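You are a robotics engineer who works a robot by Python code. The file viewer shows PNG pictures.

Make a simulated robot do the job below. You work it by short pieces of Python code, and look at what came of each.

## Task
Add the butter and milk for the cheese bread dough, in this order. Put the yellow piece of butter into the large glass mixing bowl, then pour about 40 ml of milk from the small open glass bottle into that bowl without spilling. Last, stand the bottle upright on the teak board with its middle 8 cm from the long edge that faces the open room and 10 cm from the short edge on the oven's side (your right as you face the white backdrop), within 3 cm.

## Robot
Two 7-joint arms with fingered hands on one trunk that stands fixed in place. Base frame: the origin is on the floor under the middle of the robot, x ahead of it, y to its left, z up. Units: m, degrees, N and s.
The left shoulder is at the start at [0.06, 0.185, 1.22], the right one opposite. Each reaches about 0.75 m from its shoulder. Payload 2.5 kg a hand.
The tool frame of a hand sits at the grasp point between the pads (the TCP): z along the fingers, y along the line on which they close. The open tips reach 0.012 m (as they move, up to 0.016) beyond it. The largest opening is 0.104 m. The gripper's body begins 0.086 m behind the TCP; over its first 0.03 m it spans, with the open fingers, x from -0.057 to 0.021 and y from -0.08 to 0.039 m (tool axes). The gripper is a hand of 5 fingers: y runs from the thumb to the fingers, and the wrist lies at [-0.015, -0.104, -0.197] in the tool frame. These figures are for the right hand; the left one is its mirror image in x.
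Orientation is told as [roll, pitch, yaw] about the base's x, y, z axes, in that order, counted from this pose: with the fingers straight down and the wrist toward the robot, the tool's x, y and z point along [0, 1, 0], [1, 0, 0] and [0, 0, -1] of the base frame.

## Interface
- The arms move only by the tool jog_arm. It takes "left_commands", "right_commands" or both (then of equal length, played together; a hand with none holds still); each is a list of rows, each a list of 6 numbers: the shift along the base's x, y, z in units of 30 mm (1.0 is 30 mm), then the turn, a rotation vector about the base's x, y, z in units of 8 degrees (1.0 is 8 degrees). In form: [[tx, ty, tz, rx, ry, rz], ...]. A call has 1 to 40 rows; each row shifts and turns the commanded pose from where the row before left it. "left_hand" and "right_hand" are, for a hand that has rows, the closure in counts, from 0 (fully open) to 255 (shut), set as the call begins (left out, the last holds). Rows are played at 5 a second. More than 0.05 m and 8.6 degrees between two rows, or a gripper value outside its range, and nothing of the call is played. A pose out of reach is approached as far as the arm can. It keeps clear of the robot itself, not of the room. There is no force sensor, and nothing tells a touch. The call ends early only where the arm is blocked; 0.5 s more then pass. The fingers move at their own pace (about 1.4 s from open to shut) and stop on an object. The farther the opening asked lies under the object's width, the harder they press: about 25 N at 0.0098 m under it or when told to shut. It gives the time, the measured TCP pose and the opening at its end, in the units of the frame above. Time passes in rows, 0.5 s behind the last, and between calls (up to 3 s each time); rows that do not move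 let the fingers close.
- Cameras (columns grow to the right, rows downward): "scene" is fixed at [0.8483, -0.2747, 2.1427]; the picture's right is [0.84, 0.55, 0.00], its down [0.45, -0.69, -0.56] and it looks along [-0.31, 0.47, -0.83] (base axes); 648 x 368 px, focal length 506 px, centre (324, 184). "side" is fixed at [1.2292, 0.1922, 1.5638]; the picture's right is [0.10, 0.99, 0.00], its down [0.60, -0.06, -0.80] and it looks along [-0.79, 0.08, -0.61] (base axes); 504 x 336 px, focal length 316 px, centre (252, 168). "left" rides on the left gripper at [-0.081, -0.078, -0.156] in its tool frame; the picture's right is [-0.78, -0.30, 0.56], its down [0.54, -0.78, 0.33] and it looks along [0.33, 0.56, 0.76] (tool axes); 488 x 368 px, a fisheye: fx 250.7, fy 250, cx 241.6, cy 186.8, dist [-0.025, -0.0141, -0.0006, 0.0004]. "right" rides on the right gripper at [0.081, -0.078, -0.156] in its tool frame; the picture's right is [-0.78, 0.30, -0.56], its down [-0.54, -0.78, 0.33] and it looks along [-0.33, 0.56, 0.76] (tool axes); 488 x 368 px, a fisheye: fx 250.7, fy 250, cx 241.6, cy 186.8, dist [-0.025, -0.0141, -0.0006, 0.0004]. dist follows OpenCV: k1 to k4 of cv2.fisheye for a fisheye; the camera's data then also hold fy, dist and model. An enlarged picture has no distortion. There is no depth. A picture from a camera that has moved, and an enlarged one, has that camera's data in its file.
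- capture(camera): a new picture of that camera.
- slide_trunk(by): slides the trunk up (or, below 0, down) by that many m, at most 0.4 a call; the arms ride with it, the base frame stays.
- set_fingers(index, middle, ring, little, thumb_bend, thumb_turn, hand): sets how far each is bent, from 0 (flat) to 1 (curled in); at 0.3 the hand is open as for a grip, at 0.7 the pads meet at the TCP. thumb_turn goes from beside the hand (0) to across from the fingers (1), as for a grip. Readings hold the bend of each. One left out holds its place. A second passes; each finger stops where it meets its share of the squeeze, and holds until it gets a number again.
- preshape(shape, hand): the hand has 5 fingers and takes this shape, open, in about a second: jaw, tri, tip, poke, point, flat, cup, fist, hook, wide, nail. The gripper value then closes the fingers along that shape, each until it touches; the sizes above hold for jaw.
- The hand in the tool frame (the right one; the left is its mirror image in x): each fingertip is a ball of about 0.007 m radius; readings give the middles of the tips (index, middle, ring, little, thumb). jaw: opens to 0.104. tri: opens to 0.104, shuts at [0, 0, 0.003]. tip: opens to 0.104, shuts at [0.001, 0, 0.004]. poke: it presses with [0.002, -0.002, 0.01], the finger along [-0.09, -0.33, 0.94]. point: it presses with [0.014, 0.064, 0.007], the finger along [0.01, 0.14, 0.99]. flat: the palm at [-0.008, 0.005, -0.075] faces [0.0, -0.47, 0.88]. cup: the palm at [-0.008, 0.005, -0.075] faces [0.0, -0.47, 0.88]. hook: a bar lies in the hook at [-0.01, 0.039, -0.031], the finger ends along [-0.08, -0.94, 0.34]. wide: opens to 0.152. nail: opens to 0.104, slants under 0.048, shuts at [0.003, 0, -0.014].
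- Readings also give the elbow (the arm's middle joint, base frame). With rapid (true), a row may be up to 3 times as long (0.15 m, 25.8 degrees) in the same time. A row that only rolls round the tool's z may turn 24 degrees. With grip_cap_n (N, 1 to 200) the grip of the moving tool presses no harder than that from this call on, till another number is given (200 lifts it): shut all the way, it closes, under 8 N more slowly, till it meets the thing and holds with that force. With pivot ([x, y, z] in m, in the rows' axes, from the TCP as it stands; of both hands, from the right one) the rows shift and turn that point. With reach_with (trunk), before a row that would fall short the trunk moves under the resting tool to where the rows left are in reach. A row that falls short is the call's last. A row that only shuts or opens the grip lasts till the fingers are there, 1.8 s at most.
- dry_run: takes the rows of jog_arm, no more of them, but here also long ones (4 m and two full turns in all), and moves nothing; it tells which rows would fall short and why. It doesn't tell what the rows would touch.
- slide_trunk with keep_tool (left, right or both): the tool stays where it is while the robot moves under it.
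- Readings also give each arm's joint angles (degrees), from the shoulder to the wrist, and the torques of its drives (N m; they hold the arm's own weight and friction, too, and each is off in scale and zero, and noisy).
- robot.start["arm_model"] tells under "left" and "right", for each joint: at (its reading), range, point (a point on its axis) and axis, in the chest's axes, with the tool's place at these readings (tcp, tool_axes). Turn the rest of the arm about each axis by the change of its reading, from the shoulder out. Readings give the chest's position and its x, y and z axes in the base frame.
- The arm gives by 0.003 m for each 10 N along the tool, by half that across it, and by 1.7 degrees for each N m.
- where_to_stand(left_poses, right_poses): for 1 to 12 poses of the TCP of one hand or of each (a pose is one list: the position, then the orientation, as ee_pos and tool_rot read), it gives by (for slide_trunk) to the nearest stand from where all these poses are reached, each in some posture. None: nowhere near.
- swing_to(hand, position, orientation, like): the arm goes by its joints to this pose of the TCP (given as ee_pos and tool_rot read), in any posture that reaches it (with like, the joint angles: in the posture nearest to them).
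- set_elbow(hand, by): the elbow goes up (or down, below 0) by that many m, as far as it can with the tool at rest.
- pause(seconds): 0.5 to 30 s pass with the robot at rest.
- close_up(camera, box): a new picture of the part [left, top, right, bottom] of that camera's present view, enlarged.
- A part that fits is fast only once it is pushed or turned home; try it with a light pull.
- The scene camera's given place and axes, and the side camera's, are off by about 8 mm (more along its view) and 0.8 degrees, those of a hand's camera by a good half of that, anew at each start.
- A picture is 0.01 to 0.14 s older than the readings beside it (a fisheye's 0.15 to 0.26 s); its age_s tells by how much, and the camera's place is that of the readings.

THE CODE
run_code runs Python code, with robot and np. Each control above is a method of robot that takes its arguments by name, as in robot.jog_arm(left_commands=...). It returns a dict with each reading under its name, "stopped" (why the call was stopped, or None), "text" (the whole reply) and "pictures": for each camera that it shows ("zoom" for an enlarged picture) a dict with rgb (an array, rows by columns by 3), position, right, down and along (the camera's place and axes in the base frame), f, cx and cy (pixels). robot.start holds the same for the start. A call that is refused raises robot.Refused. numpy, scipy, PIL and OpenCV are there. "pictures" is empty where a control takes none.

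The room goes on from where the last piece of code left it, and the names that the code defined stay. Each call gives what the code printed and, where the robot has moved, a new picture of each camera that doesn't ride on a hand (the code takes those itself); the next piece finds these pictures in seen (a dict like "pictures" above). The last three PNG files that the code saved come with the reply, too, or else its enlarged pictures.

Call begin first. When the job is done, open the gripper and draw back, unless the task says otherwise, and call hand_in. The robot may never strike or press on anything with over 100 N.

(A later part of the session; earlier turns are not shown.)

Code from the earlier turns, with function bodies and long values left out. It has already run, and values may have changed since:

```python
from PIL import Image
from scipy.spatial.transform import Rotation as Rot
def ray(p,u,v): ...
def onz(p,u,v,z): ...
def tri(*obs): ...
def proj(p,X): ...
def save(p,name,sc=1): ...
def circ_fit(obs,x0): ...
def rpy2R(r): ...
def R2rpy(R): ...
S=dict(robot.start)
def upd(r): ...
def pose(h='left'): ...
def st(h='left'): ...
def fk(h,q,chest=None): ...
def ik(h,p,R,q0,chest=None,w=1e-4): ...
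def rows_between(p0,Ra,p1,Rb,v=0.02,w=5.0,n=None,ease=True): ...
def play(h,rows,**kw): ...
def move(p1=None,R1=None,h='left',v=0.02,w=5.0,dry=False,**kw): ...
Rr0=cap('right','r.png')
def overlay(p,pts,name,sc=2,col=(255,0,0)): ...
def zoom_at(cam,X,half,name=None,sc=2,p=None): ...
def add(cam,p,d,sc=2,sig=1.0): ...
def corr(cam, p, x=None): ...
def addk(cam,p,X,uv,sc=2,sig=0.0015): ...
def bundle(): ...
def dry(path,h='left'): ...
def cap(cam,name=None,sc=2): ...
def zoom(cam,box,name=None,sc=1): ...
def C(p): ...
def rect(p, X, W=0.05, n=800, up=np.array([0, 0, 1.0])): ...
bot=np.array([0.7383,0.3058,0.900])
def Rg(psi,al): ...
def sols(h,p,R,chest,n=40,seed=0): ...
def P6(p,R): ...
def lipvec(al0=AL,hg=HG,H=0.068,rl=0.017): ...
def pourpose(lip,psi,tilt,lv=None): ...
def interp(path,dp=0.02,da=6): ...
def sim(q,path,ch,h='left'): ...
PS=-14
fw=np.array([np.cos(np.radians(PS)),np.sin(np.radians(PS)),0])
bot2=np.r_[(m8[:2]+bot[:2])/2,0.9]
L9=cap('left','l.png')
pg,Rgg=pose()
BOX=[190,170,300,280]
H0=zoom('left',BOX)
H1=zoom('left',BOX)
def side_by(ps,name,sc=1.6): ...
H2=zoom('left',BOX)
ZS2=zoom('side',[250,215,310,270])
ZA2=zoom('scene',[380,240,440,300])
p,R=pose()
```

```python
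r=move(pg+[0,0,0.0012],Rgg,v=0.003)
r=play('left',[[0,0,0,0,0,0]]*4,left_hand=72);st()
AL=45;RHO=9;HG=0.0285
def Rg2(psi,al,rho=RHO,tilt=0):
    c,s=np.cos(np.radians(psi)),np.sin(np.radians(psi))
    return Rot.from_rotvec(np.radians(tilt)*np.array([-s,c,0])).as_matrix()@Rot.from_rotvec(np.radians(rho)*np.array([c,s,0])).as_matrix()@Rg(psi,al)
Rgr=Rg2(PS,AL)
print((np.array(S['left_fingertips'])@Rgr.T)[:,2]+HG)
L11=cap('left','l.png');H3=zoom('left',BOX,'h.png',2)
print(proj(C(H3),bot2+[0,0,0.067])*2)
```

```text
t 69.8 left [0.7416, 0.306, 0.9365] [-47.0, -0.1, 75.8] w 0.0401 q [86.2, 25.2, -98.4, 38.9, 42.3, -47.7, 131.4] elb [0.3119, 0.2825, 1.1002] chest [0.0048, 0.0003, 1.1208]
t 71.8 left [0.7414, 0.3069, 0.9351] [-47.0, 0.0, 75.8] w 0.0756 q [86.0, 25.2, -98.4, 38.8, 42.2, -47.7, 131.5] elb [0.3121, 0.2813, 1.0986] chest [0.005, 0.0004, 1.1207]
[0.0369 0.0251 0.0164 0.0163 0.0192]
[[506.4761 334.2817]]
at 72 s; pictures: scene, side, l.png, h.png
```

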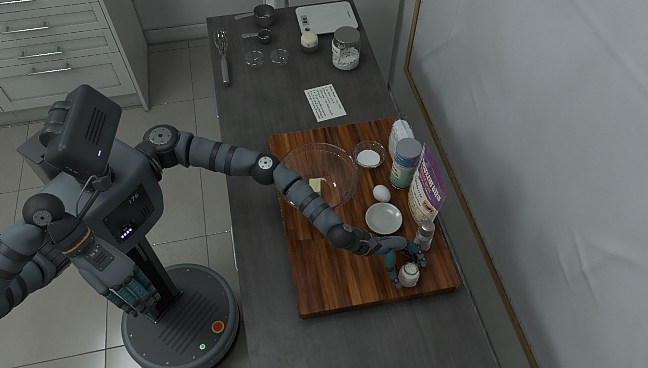

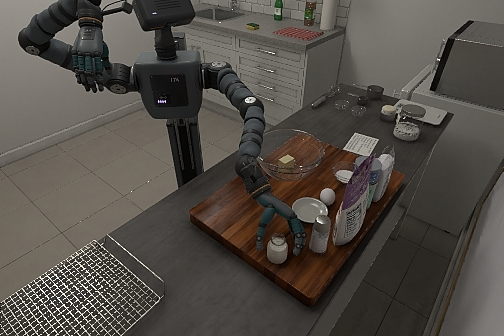

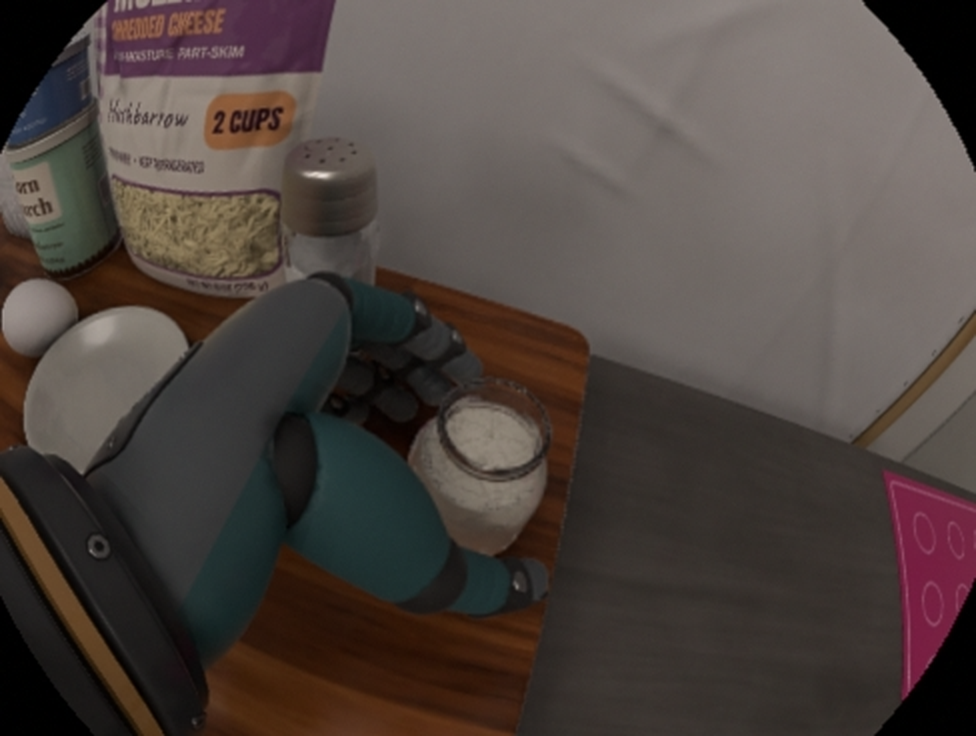

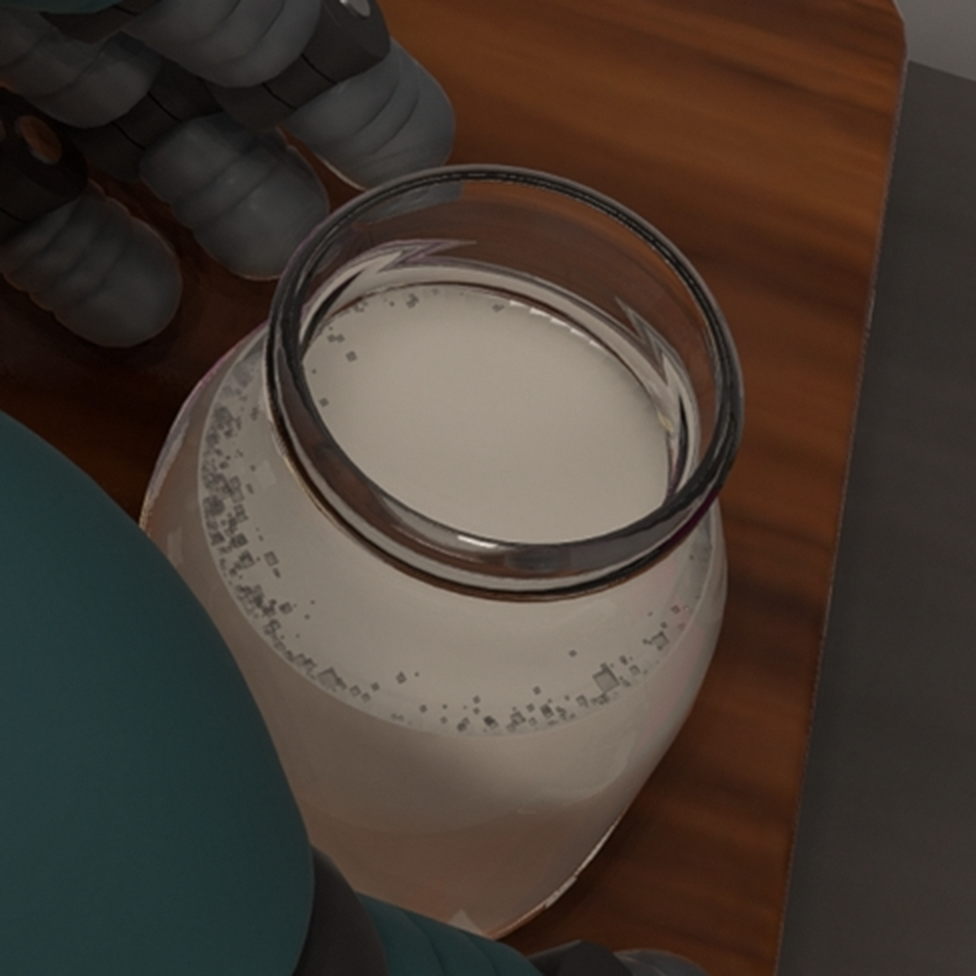

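```python
m=onz(C(H3),505/2,370/2,0.967);print(m)
bot3=np.r_[m[:2],0.9]
G=bot3+[0,0,HG]+0.002*fw
r=move(G,Rgr,dry=True)
r=move(G,Rgr,v=0.003,w=2)
p,R=pose();print(p+np.array(S['left_fingertips'])@R.T)
ZS2=zoom('side',[245,210,315,275]);ZA2=zoom('scene',[375,235,440,300])
Image.fromarray(np.hstack([rect(ZS2,p,W=0.07)['rgb'],rect(ZA2,p,W=0.07)['rgb']])).save('v.png')
```

```text
[0.7362 0.3037 0.967 ]
every row is in reach
left fingertips at the last pose, as now bent (base frame): [[0.755, 0.343, 0.937], [0.744, 0.347, 0.925], [0.731, 0.353, 0.916], [0.711, 0.36, 0.915], [0.73, 0.259, 0.919]]
t 73.8 left [0.7381, 0.3034, 0.9284] [-45.1, -9.0, 76.0] w 0.0756 q [86.0, 23.3, -105.3, 41.3, 34.4, -51.3, 138.5] elb [0.3161, 0.2747, 1.0987] chest [0.0041, -0.0, 1.1226]
[[0.7548 0.3432 0.9368]
 [0.7444 0.3495 0.925 ]
 [0.7311 0.3543 0.9162]
 [0.7112 0.3614 0.9162]
 [0.7299 0.2601 0.9191]]
at 74 s; pictures: scene, side, v.png
```

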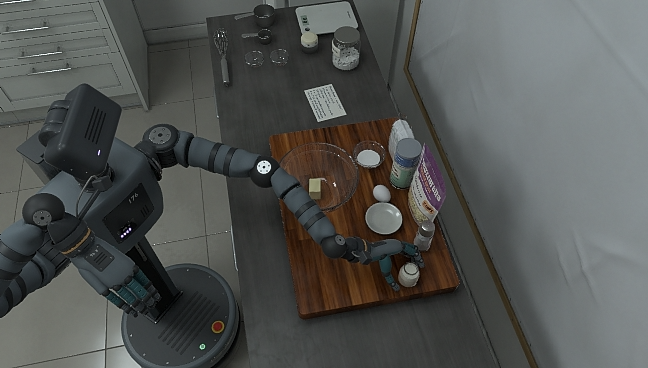

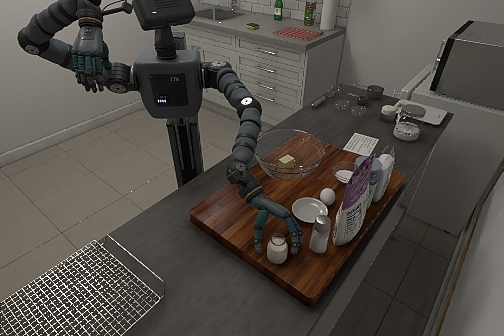

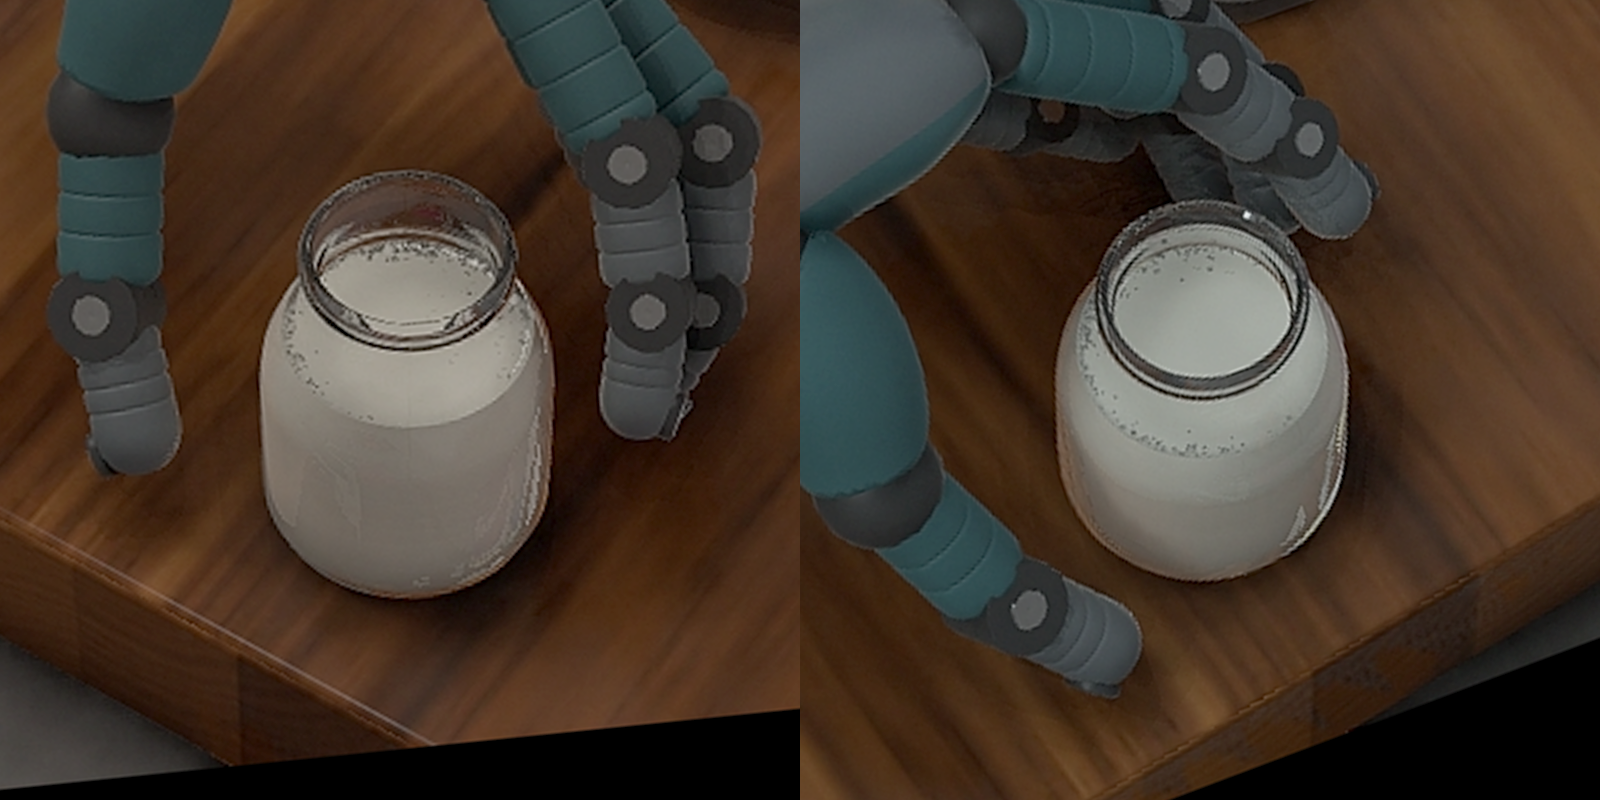

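```python
left=np.array([-fw[1],fw[0],0])
r=move(G+0.002*left,Rgr,v=0.003)
r=play('left',[[0,0,0,0,0,0]]*3,left_hand=112,grip_cap_n=6)
r=play('left',[[0,0,0,0,0,0]]*7,left_hand=255,grip_cap_n=12);st();print(S['left_fingertips'])
pg,Rgg=pose()
BOX=[190,150,310,270]
H0=zoom('left',BOX)
r=move(pg+[-0.003,0,0.02],Rgr,v=0.005)
r=upd(robot.pause(seconds=1));print(S['left_fingertips'])
H1=zoom('left',BOX)
side_by([H0,H1],'h.png')
p,R=pose()
ZS2=zoom('side',[245,205,315,275]);ZA2=zoom('scene',[375,235,440,300])
Image.fromarray(np.hstack([rect(ZS2,p,W=0.07)['rgb'],rect(ZA2,p,W=0.07)['rgb']])).save('v.png')
```

```text
t 74.3 left [0.7371, 0.3049, 0.9285] [-45.1, -8.9, 76.0] w 0.0756 q [86.0, 23.6, -105.2, 41.4, 34.4, -51.1, 138.4] elb [0.3156, 0.2746, 1.0986] chest [0.0041, 0.0001, 1.1226]
t 77.7 left [0.7373, 0.3048, 0.9288] [-45.2, -9.0, 76.0] w 0.0423 q [86.0, 23.6, -105.2, 41.4, 34.4, -51.1, 138.4] elb [0.3156, 0.2746, 1.0986] chest [0.0042, -0.0, 1.1226]
[[-0.0063, 0.0299, 0.0042], [0.0125, 0.0284, 0.0044], [0.0283, 0.0223, -0.0003], [0.0435, 0.0245, -0.0119], [0.0012, -0.03, 0.0029]]
t 79.5 left [0.7361, 0.3052, 0.9488] [-45.1, -8.9, 76.0] w 0.0423 q [88.2, 25.3, -104.1, 44.7, 35.1, -53.4, 136.6] elb [0.3099, 0.2828, 1.1064] chest [0.0043, 0.0002, 1.1226]
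[[-0.0063, 0.0299, 0.0042], [0.0121, 0.0281, 0.0042], [0.0283, 0.0223, -0.0003], [0.0435, 0.0245, -0.0119], [0.0013, -0.0305, 0.0031]]
at 81 s; pictures: scene, side, h.png, v.png
```

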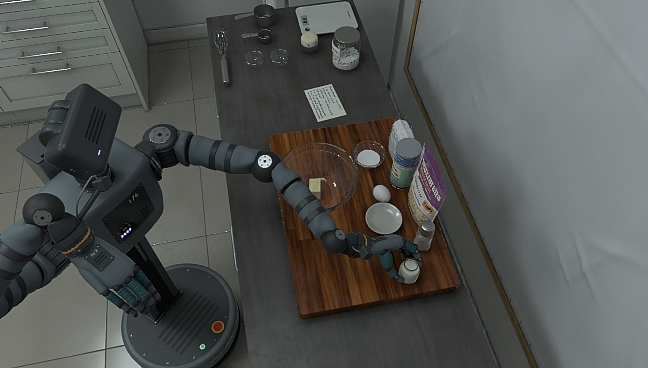

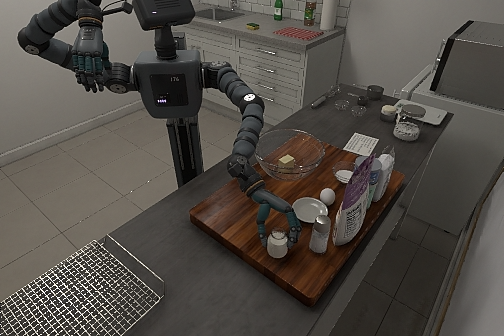

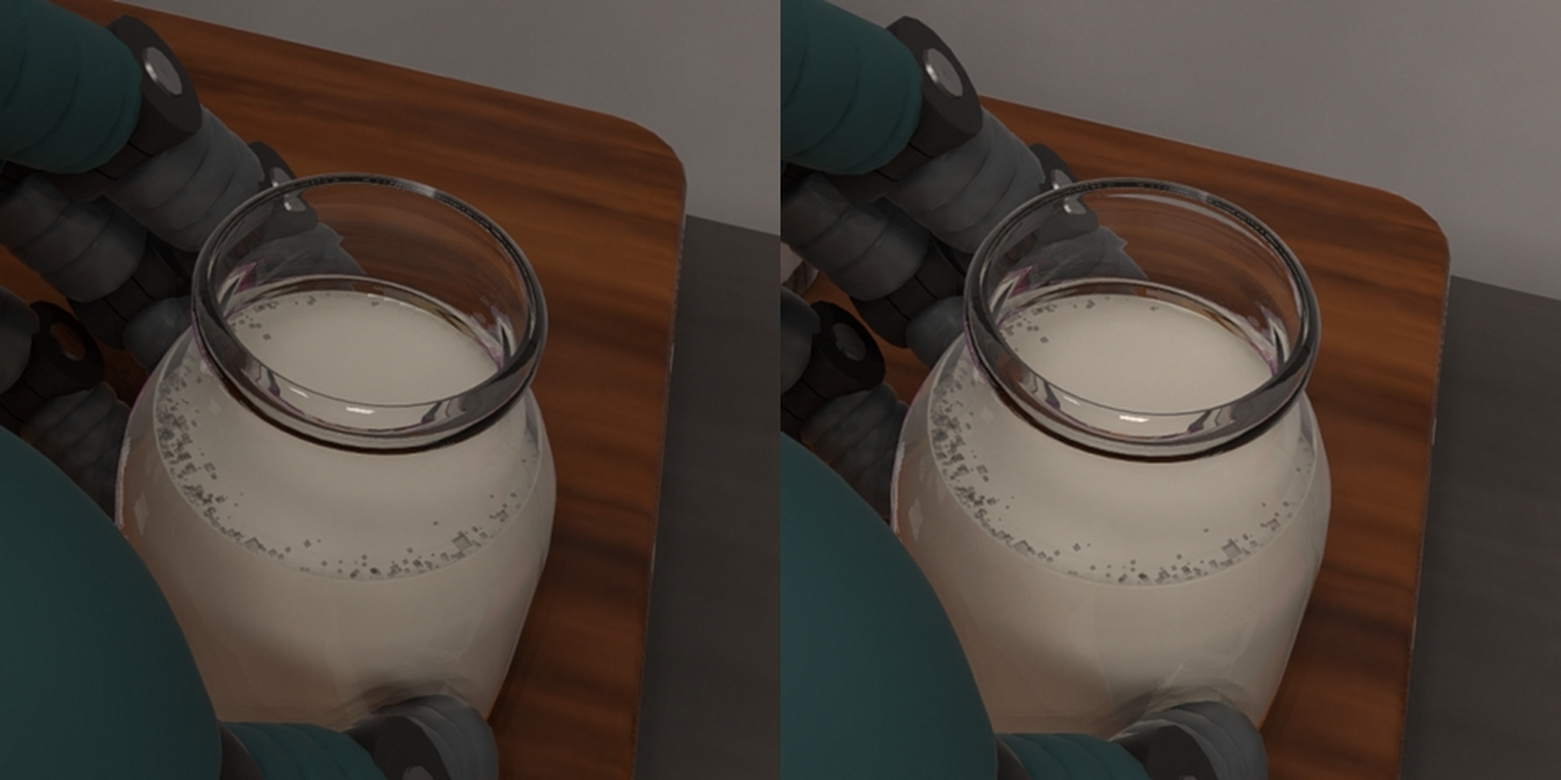

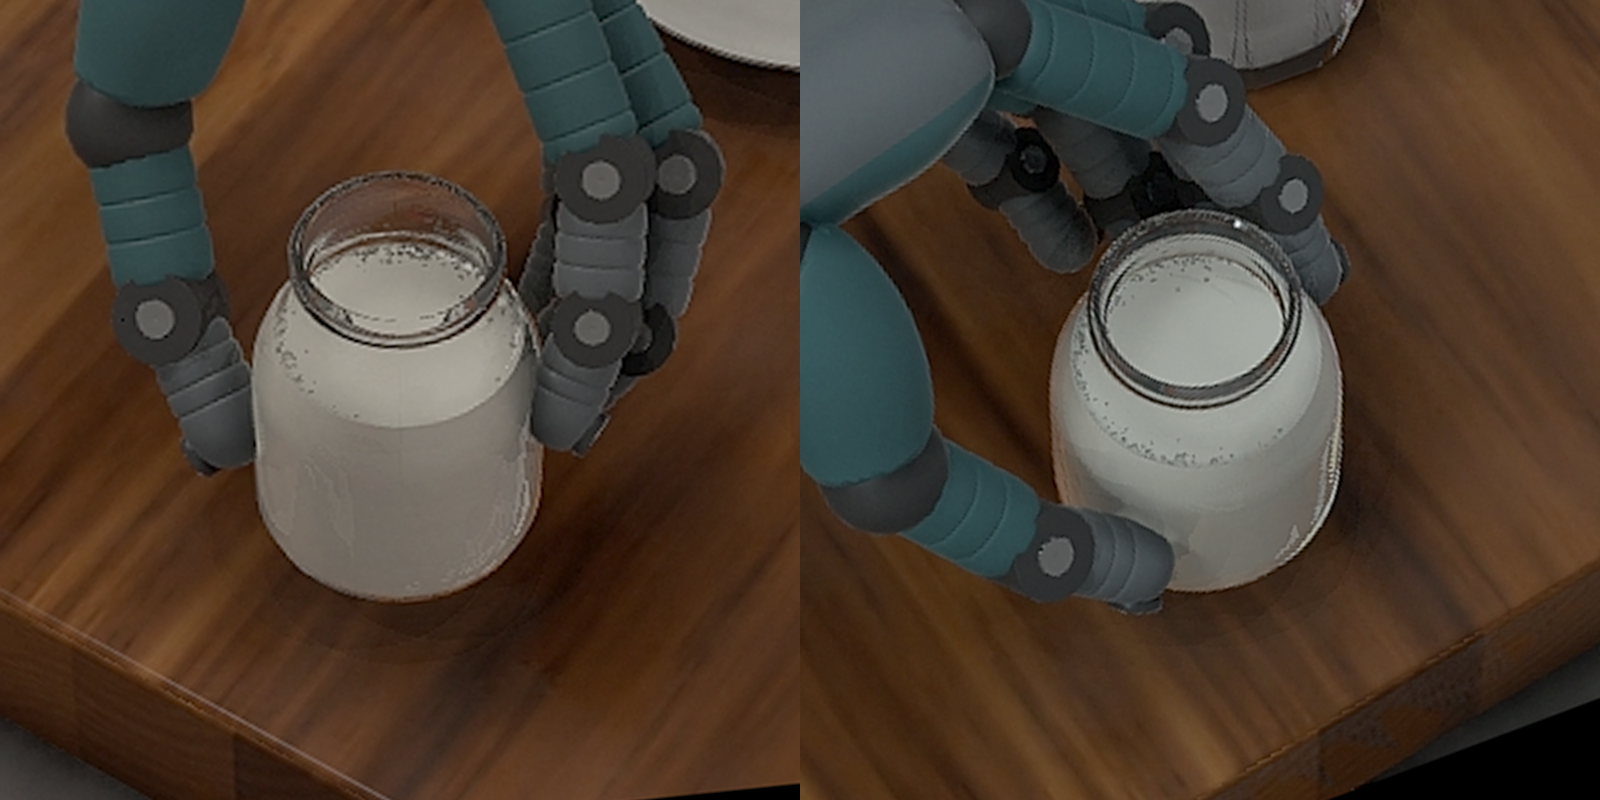

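```python
def smooth_path(path,v=0.012,w=2.5,h='left',start=None):
    # one eased run through several poses
    p0,Ra=pose(h) if start is None else start
    P_=[np.array(p0,float)]+[np.array(p,float) for p,_ in path];R_=[Ra]+[R for _,R in path]
    L=[max(np.linalg.norm(P_[i+1]-P_[i])/v,np.degrees(Rot.from_matrix(R_[i+1]@R_[i].T).magnitude())/w,1e-6) for i in range(len(path))]
    cum=np.r_[0,np.cumsum(L)];n=int(np.ceil(cum[-1]))
    wt=np.r_[0.15,0.4,0.6,0.85,np.ones(max(n-4,0)),0.85,0.6,0.4,0.15];s=np.cumsum(wt)/wt.sum()*cum[-1]
    rows=[];pp,RR=P_[0],R_[0]
    for x in s:
        i=min(np.searchsorted(cum,x,side='right')-1,len(path)-1);t=(x-cum[i])/L[i]
        p=P_[i]+(P_[i+1]-P_[i])*t;R=Rot.from_rotvec(Rot.from_matrix(R_[i+1]@R_[i].T).as_rotvec()*t).as_matrix()@R_[i]
        rows.append([float(a) for a in np.r_[(p-pp)/0.03,np.degrees(Rot.from_matrix(R@RR.T).as_rotvec())/8]]);pp,RR=p,R
    return rows
rows=smooth_path([([0.70,0.29,1.0],Rg2(-16,AL)),([0.56,0.27,1.07],Rg2(-45,AL))],v=0.011)
print(len(rows),robot.dry_run(left_commands=rows)['text'])
r=play('left',rows);st();print(S['left_fingertips'])
r=upd(robot.pause(seconds=1))
H2=zoom('left',BOX);side_by([H1,H2],'h.png')
st('right')
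camR=np.array([0.081,-0.078,-0.156])
best=[]
for yaw in range(60,151,15):
  for pitch in(-20,-35,-50):
    for roll in(-30,0,30):
        R=Rot.from_euler('z',yaw,degrees=True).as_matrix()@rpy2R([roll,pitch,0])
        cam=np.array([0.47,-0.08,1.13]);p=cam-R@camR
        q=dict(Rr0);q['position']=cam
        for k in('right','down','along'): q[k]=R@Rr0['_Rt'].T@Rr0[k]
        uv=proj(q,[[0.56,0.27,1.07],[0.41,0.38,0.97]])
        if (uv[:,0]<260).all() and (uv[:,0]>60).all() and (uv[:,1]>40).all() and (uv[:,1]<260).all():
            qq,e,a=ik('right',p,R,S['right_joint angles'])
            print(yaw,pitch,roll,p.round(2),uv.round().tolist(),qq.round(),round(e,3),round(a,1))
```

```text
25 every row is in reach
left fingertips at the last pose, as now bent (base frame): [[0.585, 0.285, 1.076], [0.577, 0.294, 1.064], [0.564, 0.302, 1.054], [0.552, 0.317, 1.052], [0.54, 0.248, 1.062]]
t 86.7 left [0.5588, 0.2695, 1.0703] [-44.8, -8.6, 45.0] w 0.0413 q [114.1, 71.7, -104.3, 112.2, 49.7, -54.8, 112.2] elb [0.1566, 0.4357, 1.1553] chest [0.0032, 0.0004, 1.1198]
[[-0.0055, 0.0288, 0.0039], [0.0121, 0.0281, 0.0042], [0.0283, 0.0223, -0.0003], [0.0435, 0.0245, -0.0119], [-0.0006, -0.0301, 0.0026]]
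t 87.7 right [0.3215, -0.1427, 1.2156] [-0.1, 0.1, -0.1] w 0.1035 q [148.2, 48.4, -84.6, 110.3, -68.9, 104.6, -114.7] elb [0.1615, -0.3743, 1.2861] chest [0.0032, 0.0004, 1.1198]
60 -20 30 [0.53 0.04 0.99] [[229.0, 67.0], [131.0, 103.0]] [  73.   28.  -60.   83.  -90.   53. -171.] 0.009 20.9
60 -35 30 [0.55 0.07 1.03] [[213.0, 128.0], [116.0, 157.0]] [  74.   29.  -65.   86.  -90.   35. -171.] 0.009 23.4
60 -50 30 [0.56 0.08 1.08] [[195.0, 188.0], [97.0, 209.0]] [ 102.   13. -127.   47. -136.  -59.  -90.] 0.0 0.0
75 -20 0 [0.58 0.02 1.01] [[236.0, 52.0], [132.0, 40.0]] [ 112.   28. -118.   89.  -90.   11. -171.] 0.009 24.1
75 -35 0 [0.59 0.05 1.05] [[194.0, 103.0], [94.0, 93.0]] [ 112.   12. -140.   50. -143.  -51.  -96.] 0.0 0.0
75 -50 30 [0.51 0.1  1.08] [[257.0, 207.0], [157.0, 222.0]] [  72.   29.  -63.   95.  -90.   26. -171.] 0.013 33.7
90 -35 -30 [0.62 0.04 1.1 ] [[166.0, 92.0], [82.0, 45.0]] [ 118.   16. -135.   59. -141.  -38. -120.] 0.0 0.0
90 -35 0 [0.55 0.07 1.05] [[246.0, 142.0], [146.0, 122.0]] [ 107.    5. -139.   38. -146.  -68.  -96.] 0.0 0.0
90 -50 0 [0.55 0.09 1.09] [[209.0, 194.0], [110.0, 178.0]] [ 104.    8. -130.   39. -140.  -68. -100.] 0.0 0.0
105 -20 -30 [0.59 0.06 1.07] [[248.0, 119.0], [171.0, 53.0]] [ 118.    6. -143.   49. -150.  -54. -117.] 0.0 0.0
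105 -35 -30 [0.58 0.07 1.1 ] [[198.0, 147.0], [115.0, 92.0]] [ 114.   11. -134.   49. -145.  -55. -118.] 0.0 0.0
105 -50 -30 [0.58 0.08 1.13] [[153.0, 184.0], [65.0, 139.0]] [ 108.   15. -124.   49. -140.  -56. -120.] 0.0 0.0
120 -35 -30 [0.54 0.1  1.1 ] [[228.0, 204.0], [147.0, 144.0]] [ 110.    5. -133.   39. -147.  -71. -118.] 0.0 0.0
120 -50 -30 [0.54 0.1  1.13] [[193.0, 236.0], [103.0, 188.0]] [ 106.    7. -125.   37. -141.  -73. -116.] 0.0 0.0
at 88 s; pictures: scene, side, h.png
```

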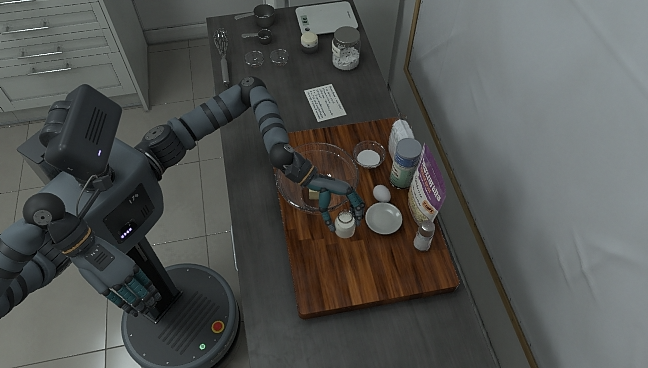

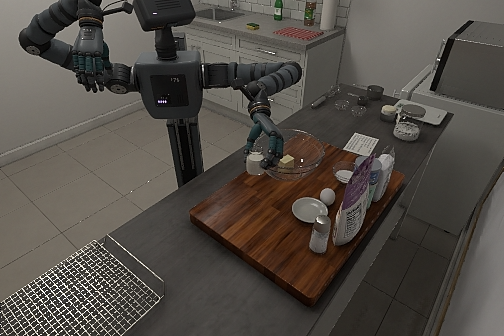

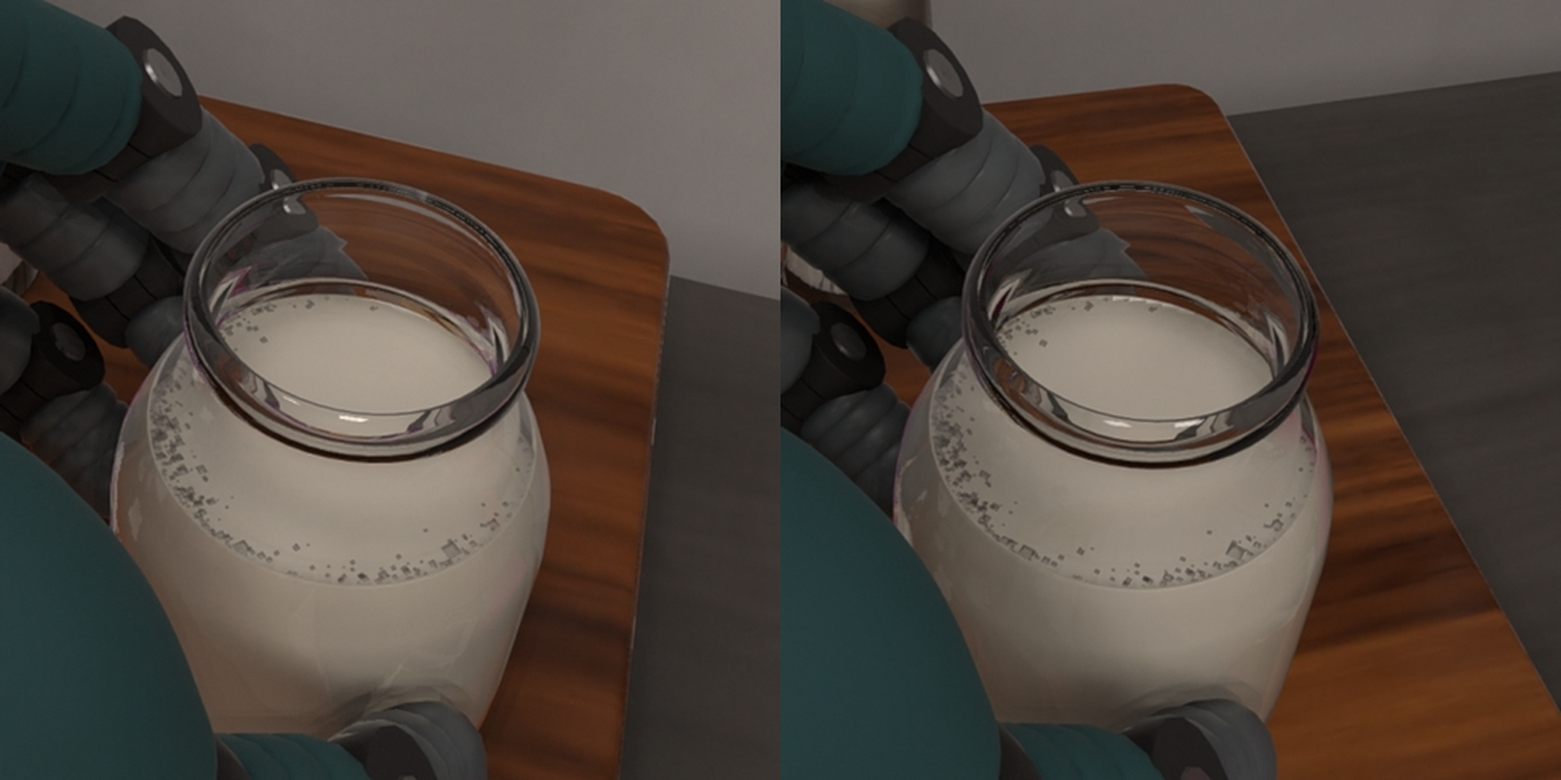

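```python
PSI=-60
rows=smooth_path([([0.47,0.33,1.10],Rg2(-52,AL)),([0.40,0.39,1.10],Rg2(PSI,AL))],v=0.011)
print(len(rows),robot.dry_run(left_commands=rows)['text'])
r=play('left',rows);st();print(S['left_fingertips'])
for yaw,pitch,roll,cam in[(75,-35,0,[0.40,0.03,1.14]),(60,-35,15,[0.40,0.03,1.14]),(60,-30,0,[0.40,0.03,1.14]),(90,-30,-20,[0.40,0.03,1.14])]:
    R=Rot.from_euler('z',yaw,degrees=True).as_matrix()@rpy2R([roll,pitch,0]);cam=np.array(cam);p=cam-R@camR
    q=dict(Rr0);q['position']=cam
    for k in('right','down','along'): q[k]=R@Rr0['_Rt'].T@Rr0[k]
    print(yaw,pitch,roll,p.round(3),proj(q,[[0.40,0.39,1.1],[0.41,0.38,0.97]]).round().tolist())
    r=dry([([0.45,0.0,1.15],R),(p,R)],h='right')
```

```text
23 every row is in reach
left fingertips at the last pose, as now bent (base frame): [[0.429, 0.398, 1.106], [0.424, 0.409, 1.094], [0.414, 0.42, 1.084], [0.406, 0.438, 1.082], [0.377, 0.374, 1.093]]
t 92.6 left [0.4014, 0.3903, 1.0984] [-44.7, -9.3, 30.0] w 0.0418 q [125.4, 110.2, -93.5, 112.1, 97.3, -60.0, 44.6] elb [-0.0001, 0.4426, 1.0754] chest [0.0012, 0.0017, 1.1187]
[[-0.0055, 0.0288, 0.0039], [0.0121, 0.0281, 0.0042], [0.0283, 0.0223, -0.0003], [0.0435, 0.0245, -0.0119], [0.0001, -0.0304, 0.0025]]
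75 -35 0 [0.518 0.157 1.057] [[151.0, 58.0], [110.0, 137.0]]
right hand would fall short: row 1, 2 (row 1: joint 7 at its end (1 is at the shoulder); short by 0.038 m and 15.0 degrees; another posture of the arm reaches the last pose; with reach_with the robot looks for a place from which the rows are in reach)
right fingertips at the last pose, as now bent (base frame): [[0.525, 0.206, 1.087], [0.541, 0.203, 1.087], [0.557, 0.196, 1.09], [0.569, 0.18, 1.105], [0.506, 0.111, 1.021]]
60 -35 15 [0.514 0.152 1.044] [[121.0, 68.0], [101.0, 155.0]]
right hand would fall short: row 1, 2 (row 1: joint 7 at its end (1 is at the shoulder); short by 0.019 m and 7.0 degrees; another posture of the arm reaches the last pose; with reach_with the robot looks for a place from which the rows are in reach)
right fingertips at the last pose, as now bent (base frame): [[0.532, 0.196, 1.076], [0.548, 0.191, 1.072], [0.564, 0.183, 1.072], [0.575, 0.165, 1.082], [0.49, 0.11, 1.008]]
60 -30 0 [0.543 0.116 1.044] [[109.0, 12.0], [72.0, 96.0]]
right hand would fall short: row 1, 2 (row 1: joint 7 at its end (1 is at the shoulder); short by 0.003 m and 1.0 degrees; another posture of the arm reaches the last pose; with reach_with the robot looks for a place from which the rows are in reach)
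right fingertips at the last pose, as now bent (base frame): [[0.563, 0.163, 1.07], [0.579, 0.155, 1.07], [0.593, 0.145, 1.073], [0.6, 0.128, 1.088], [0.518, 0.071, 1.012]]
90 -30 -20 [0.529 0.157 1.076] [[181.0, 42.0], [117.0, 104.0]]
right hand would fall short: row 1, 2 (row 1: joint 7 at its end (1 is at the shoulder); short by 0.054 m and 24.0 degrees; another posture of the arm reaches the last pose; with reach_with the robot looks for a place from which the rows are in reach)
right fingertips at the last pose, as now bent (base frame): [[0.525, 0.209, 1.1], [0.541, 0.207, 1.105], [0.556, 0.203, 1.113], [0.563, 0.189, 1.132], [0.53, 0.106, 1.044]]
at 93 s; pictures: scene, side
```

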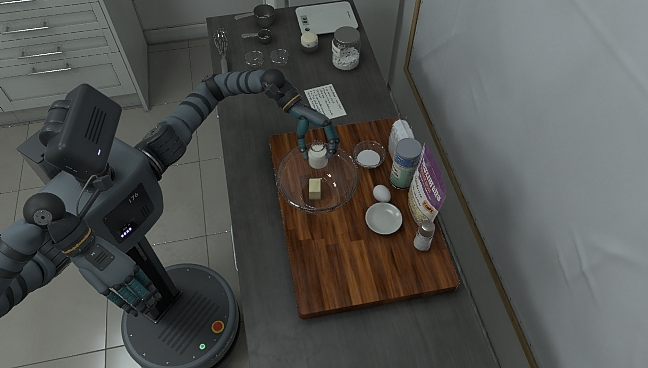

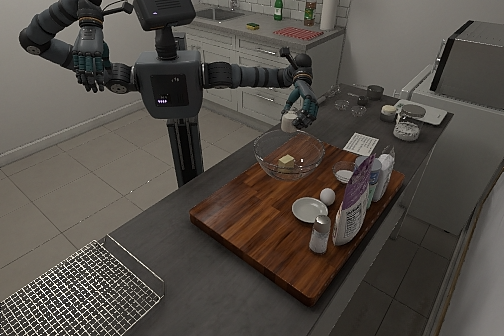

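```python
cands=[]
for yaw,pitch,roll in[(75,-40,0),(60,-45,15),(50,-50,15),(45,-50,30),(60,-55,0),(50,-60,15)]:
    R=Rot.from_euler('z',yaw,degrees=True).as_matrix()@rpy2R([roll,pitch,0]);cam=np.array([0.41,0.02,1.14]);p=cam-R@camR
    q=dict(Rr0);q['position']=cam
    for k in('right','down','along'): q[k]=R@Rr0['_Rt'].T@Rr0[k]
    print(yaw,pitch,roll,p.round(3),proj(q,[[0.40,0.39,1.1],[0.41,0.38,0.97]]).round().tolist())
    Rm=Rot.from_rotvec(0.4*Rot.from_matrix(R@pose('right')[1].T).as_rotvec()).as_matrix()@pose('right')[1]
    r=dry([([0.50,-0.02,1.12],Rm),(p,R)],h='right');cands.append((p,R,Rm))
```

```text
75 -40 0 [0.53  0.154 1.071] [[133.0, 72.0], [94.0, 151.0]]
right hand would fall short: row 2 (row 2: joint 7 at its end (1 is at the shoulder); short by 0.067 m and 19.0 degrees; another posture of the arm reaches the last pose; with reach_with the robot looks for a place from which the rows are in reach)
right fingertips at the last pose, as now bent (base frame): [[0.536, 0.199, 1.105], [0.552, 0.196, 1.105], [0.568, 0.189, 1.108], [0.579, 0.172, 1.121], [0.518, 0.111, 1.031]]
60 -45 15 [0.531 0.154 1.074] [[99.0, 101.0], [77.0, 187.0]]
right hand would fall short: row 2 (row 2: joint 7 at its end (1 is at the shoulder); short by 0.046 m and 12.0 degrees; another posture of the arm reaches the last pose; with reach_with the robot looks for a place from which the rows are in reach)
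right fingertips at the last pose, as now bent (base frame): [[0.546, 0.193, 1.113], [0.562, 0.189, 1.11], [0.578, 0.18, 1.11], [0.589, 0.16, 1.119], [0.511, 0.119, 1.03]]
50 -50 15 [0.556 0.135 1.089] [[52.0, 104.0], [33.0, 194.0]]
every row is in reach
right fingertips at the last pose, as now bent (base frame): [[0.575, 0.168, 1.133], [0.591, 0.161, 1.13], [0.604, 0.15, 1.13], [0.611, 0.128, 1.137], [0.532, 0.107, 1.042]]
45 -50 30 [0.535 0.156 1.087] [[71.0, 143.0], [65.0, 232.0]]
every row is in reach
right fingertips at the last pose, as now bent (base frame): [[0.556, 0.186, 1.131], [0.572, 0.182, 1.126], [0.586, 0.173, 1.123], [0.597, 0.151, 1.127], [0.508, 0.13, 1.04]]
60 -55 0 [0.566 0.129 1.114] [[45.0, 93.0], [11.0, 180.0]]
every row is in reach
right fingertips at the last pose, as now bent (base frame): [[0.579, 0.162, 1.16], [0.594, 0.155, 1.16], [0.607, 0.144, 1.162], [0.612, 0.122, 1.172], [0.55, 0.1, 1.064]]
50 -60 15 [0.56  0.139 1.122] [[36.0, 137.0], [15.0, 226.0]]
every row is in reach
right fingertips at the last pose, as now bent (base frame): [[0.574, 0.166, 1.171], [0.589, 0.16, 1.169], [0.603, 0.149, 1.169], [0.609, 0.126, 1.174], [0.541, 0.118, 1.069]]
at 93 s; pictures: scene, side
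```

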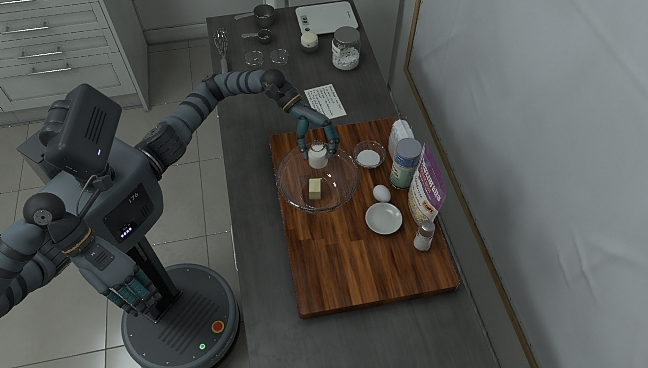

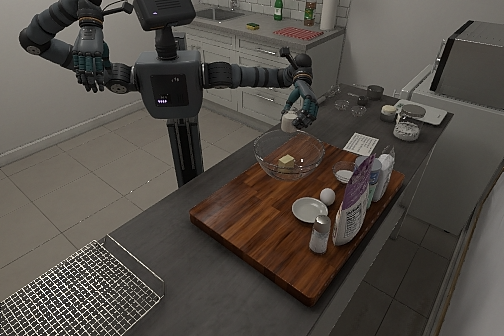

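```python
p,R,Rm=cands[3]
RH_home=pose('right');RH_mid=(np.array([0.50,-0.02,1.14]),Rm)
rows=smooth_path([RH_mid,(p+[-0.015,0,0.0],R)],v=0.02,w=5,h='right')
t=robot.dry_run(right_commands=rows)['text'];print(len(rows),t)
if t.startswith('every'):
    r=play('right',rows);st('right');st()
    Rp=cap('right','r.png')
    pl,Rl=pose()
    Zr=zoom_at('right',pl+[0,0,0.005],38,p=Rp)
    Vr=rect(Zr,pl+[0,0,0.005],W=0.05,n=1000);save(Vr,'v.png');print(np.degrees(np.arcsin(-Vr['along'][2])))
```

```text
26 every row is in reach
right fingertips at the last pose, as now bent (base frame): [[0.541, 0.186, 1.131], [0.557, 0.182, 1.126], [0.571, 0.173, 1.123], [0.581, 0.151, 1.127], [0.493, 0.13, 1.04]]
t 98.6 right [0.5196, 0.1557, 1.0879] [30.2, -50.4, 45.0] w 0.1041 q [102.4, 21.1, -110.4, 83.8, -109.0, -18.3, -129.8] elb [0.3153, -0.2644, 1.1707] chest [0.0035, 0.0019, 1.1214]
t 98.6 left [0.4016, 0.3901, 1.0983] [-44.8, -9.2, 30.0] w 0.0418 q [125.4, 110.6, -93.5, 112.6, 97.2, -59.9, 44.8] elb [-0.0011, 0.4447, 1.0764] chest [0.0035, 0.0019, 1.1214]
5.760079380512729
at 99 s; pictures: scene, side, r.png, v.png
```

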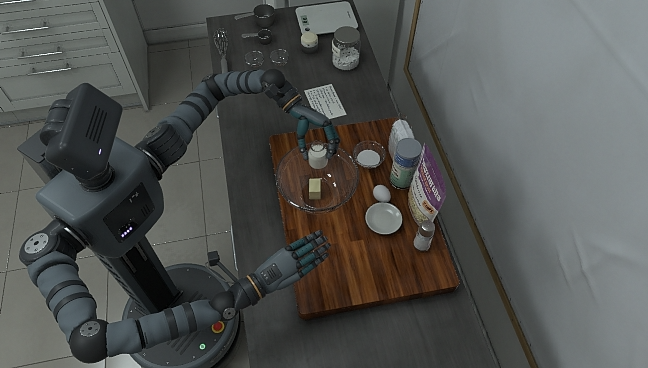

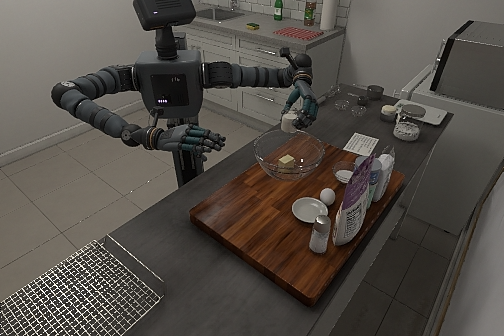

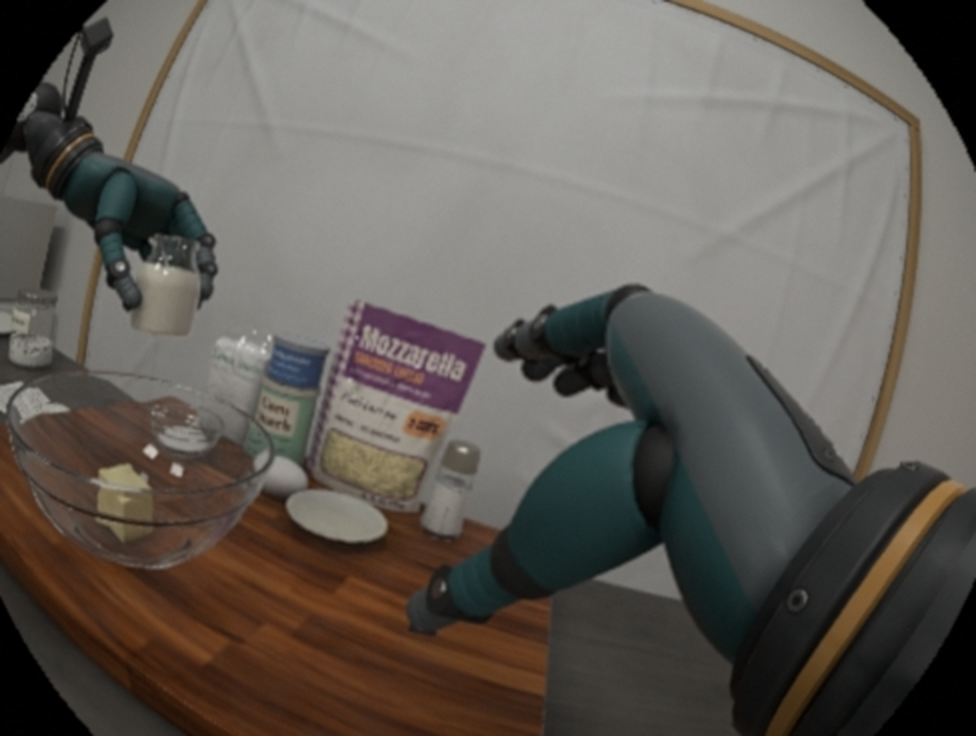

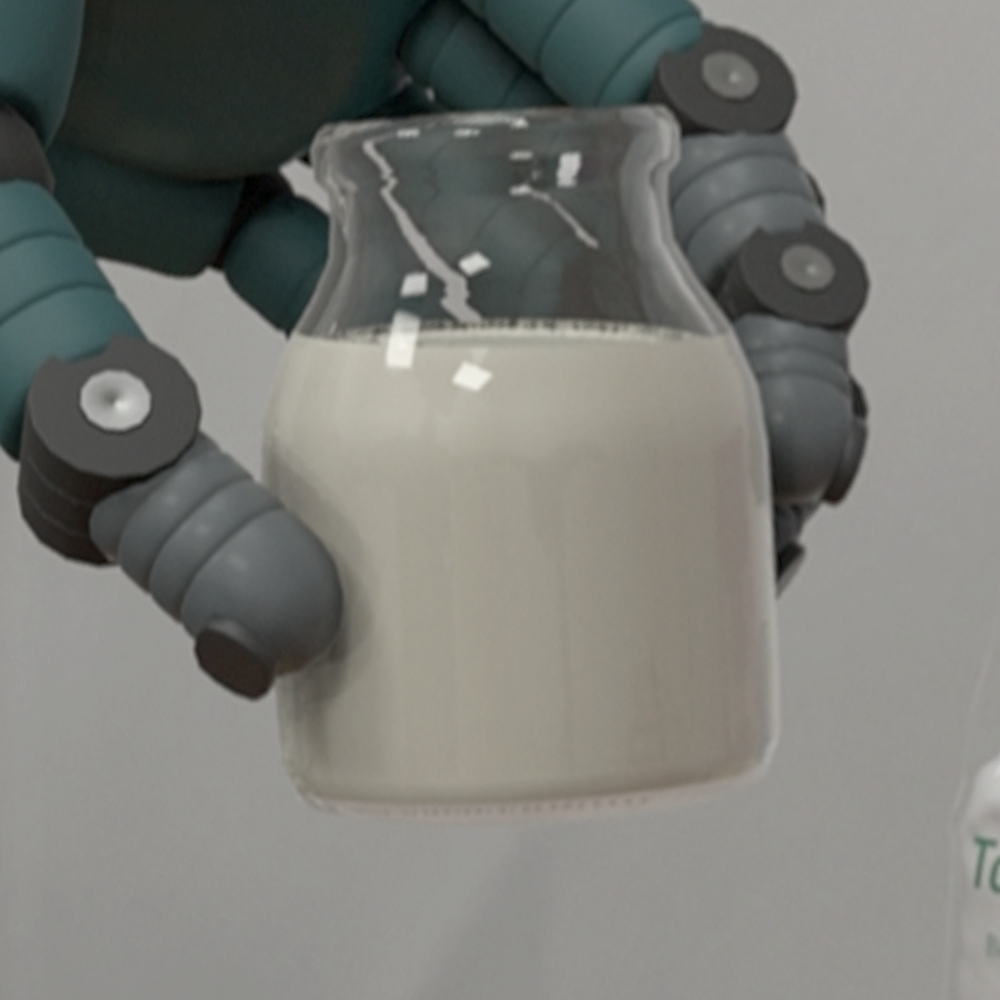

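```python
Zs=zoom_at('side',pl+[0,0,0.005],28)
Vs=rect(Zs,pl+[0,0,0.005],W=0.05,n=1000);save(Vs,'v.png');print(np.degrees(np.arcsin(-Vs['along'][2])),Vs['right'],Vr['right'])
ph=[0,2,4,35,38,40,43,45.6,50,55,58,61,63,67];po=[22,24,25.3,25.3,24.9,24.3,23.1,21.8,19.2,17.2,17,17.3,18.2,18.3]
def model(wall):
    hs=np.arange(2.125,67,0.25);r=np.interp(hs,ph,po)-wall
    r[hs>58]=np.interp(hs[hs>58],[58,63,67],[17-wall,17.3-wall,18.3-wall-0.3])
    return hs,r
def vol_level(h,wall=1.5):
    hs,r=model(wall);return (np.pi*r[hs<h]**2).sum()*0.25/1000
def vol_tilt(t,wall=1.5,head=0):
    hs,r=model(wall);t=np.radians(t)
    top=hs>50; zl=(hs[top]*np.cos(t)-r[top]*np.sin(t)).max()+head
    x0=np.clip((hs*np.cos(t)-zl)/np.sin(t)/r,-1,1)
    return (r**2*(np.arccos(x0)-x0*np.sqrt(1-x0**2))).sum()*0.25/1000
for wall in(1.0,1.5,2.0):
    V0=vol_level(45.6,wall)
    print('wall',wall,'V0',round(V0,1),'level for 40:',[h for h in np.arange(15,30,.25) if V0-vol_level(h,wall)<40][0])
    print([(t,round(V0-vol_tilt(t,wall),1),round(V0-vol_tilt(t,wall,2),1)) for t in range(40,91,5)])
```

```text
28.46759459671824 [ 0.2329  0.9725 -0.    ] [ 0.9998 -0.02    0.    ]
wall 1.0 V0 78.5 level for 40: 23.0
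[(40, np.float64(-5.4), np.float64(-8.5)), (45, np.float64(-1.0), np.float64(-4.5)), (50, np.float64(4.5), np.float64(0.5)), (55, np.float64(11.6), np.float64(6.8)), (60, np.float64(20.6), np.float64(15.1)), (65, np.float64(30.4), np.float64(24.9)), (70, np.float64(40.0), np.float64(34.6)), (75, np.float64(49.0), np.float64(43.9)), (80, np.float64(57.3), np.float64(52.6)), (85, np.float64(64.1), np.float64(59.8)), (90, np.float64(69.6), np.float64(65.7))]
wall 1.5 V0 75.2 level for 40: 22.0
[(40, np.float64(-5.6), np.float64(-8.5)), (45, np.float64(-1.6), np.float64(-4.9)), (50, np.float64(3.5), np.float64(-0.3)), (55, np.float64(10.0), np.float64(5.5)), (60, np.float64(18.5), np.float64(13.2)), (65, np.float64(28.0), np.float64(22.6)), (70, np.float64(37.3), np.float64(32.1)), (75, np.float64(46.2), np.float64(41.2)), (80, np.float64(54.4), np.float64(49.7)), (85, np.float64(61.1), np.float64(56.8)), (90, np.float64(66.4), np.float64(62.6))]
wall 2.0 V0 72.1 level for 40: 21.0
[(40, np.float64(-5.8), np.float64(-8.5)), (45, np.float64(-2.1), np.float64(-5.3)), (50, np.float64(2.6), np.float64(-1.1)), (55, np.float64(8.6), np.float64(4.3)), (60, np.float64(16.5), np.float64(11.5)), (65, np.float64(25.7), np.float64(20.4)), (70, np.float64(34.8), np.float64(29.6)), (75, np.float64(43.4), np.float64(38.5)), (80, np.float64(51.5), np.float64(46.9)), (85, np.float64(58.1), np.float64(53.9)), (90, np.float64(63.4), np.float64(59.6))]
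at 99 s; pictures: v.png
```

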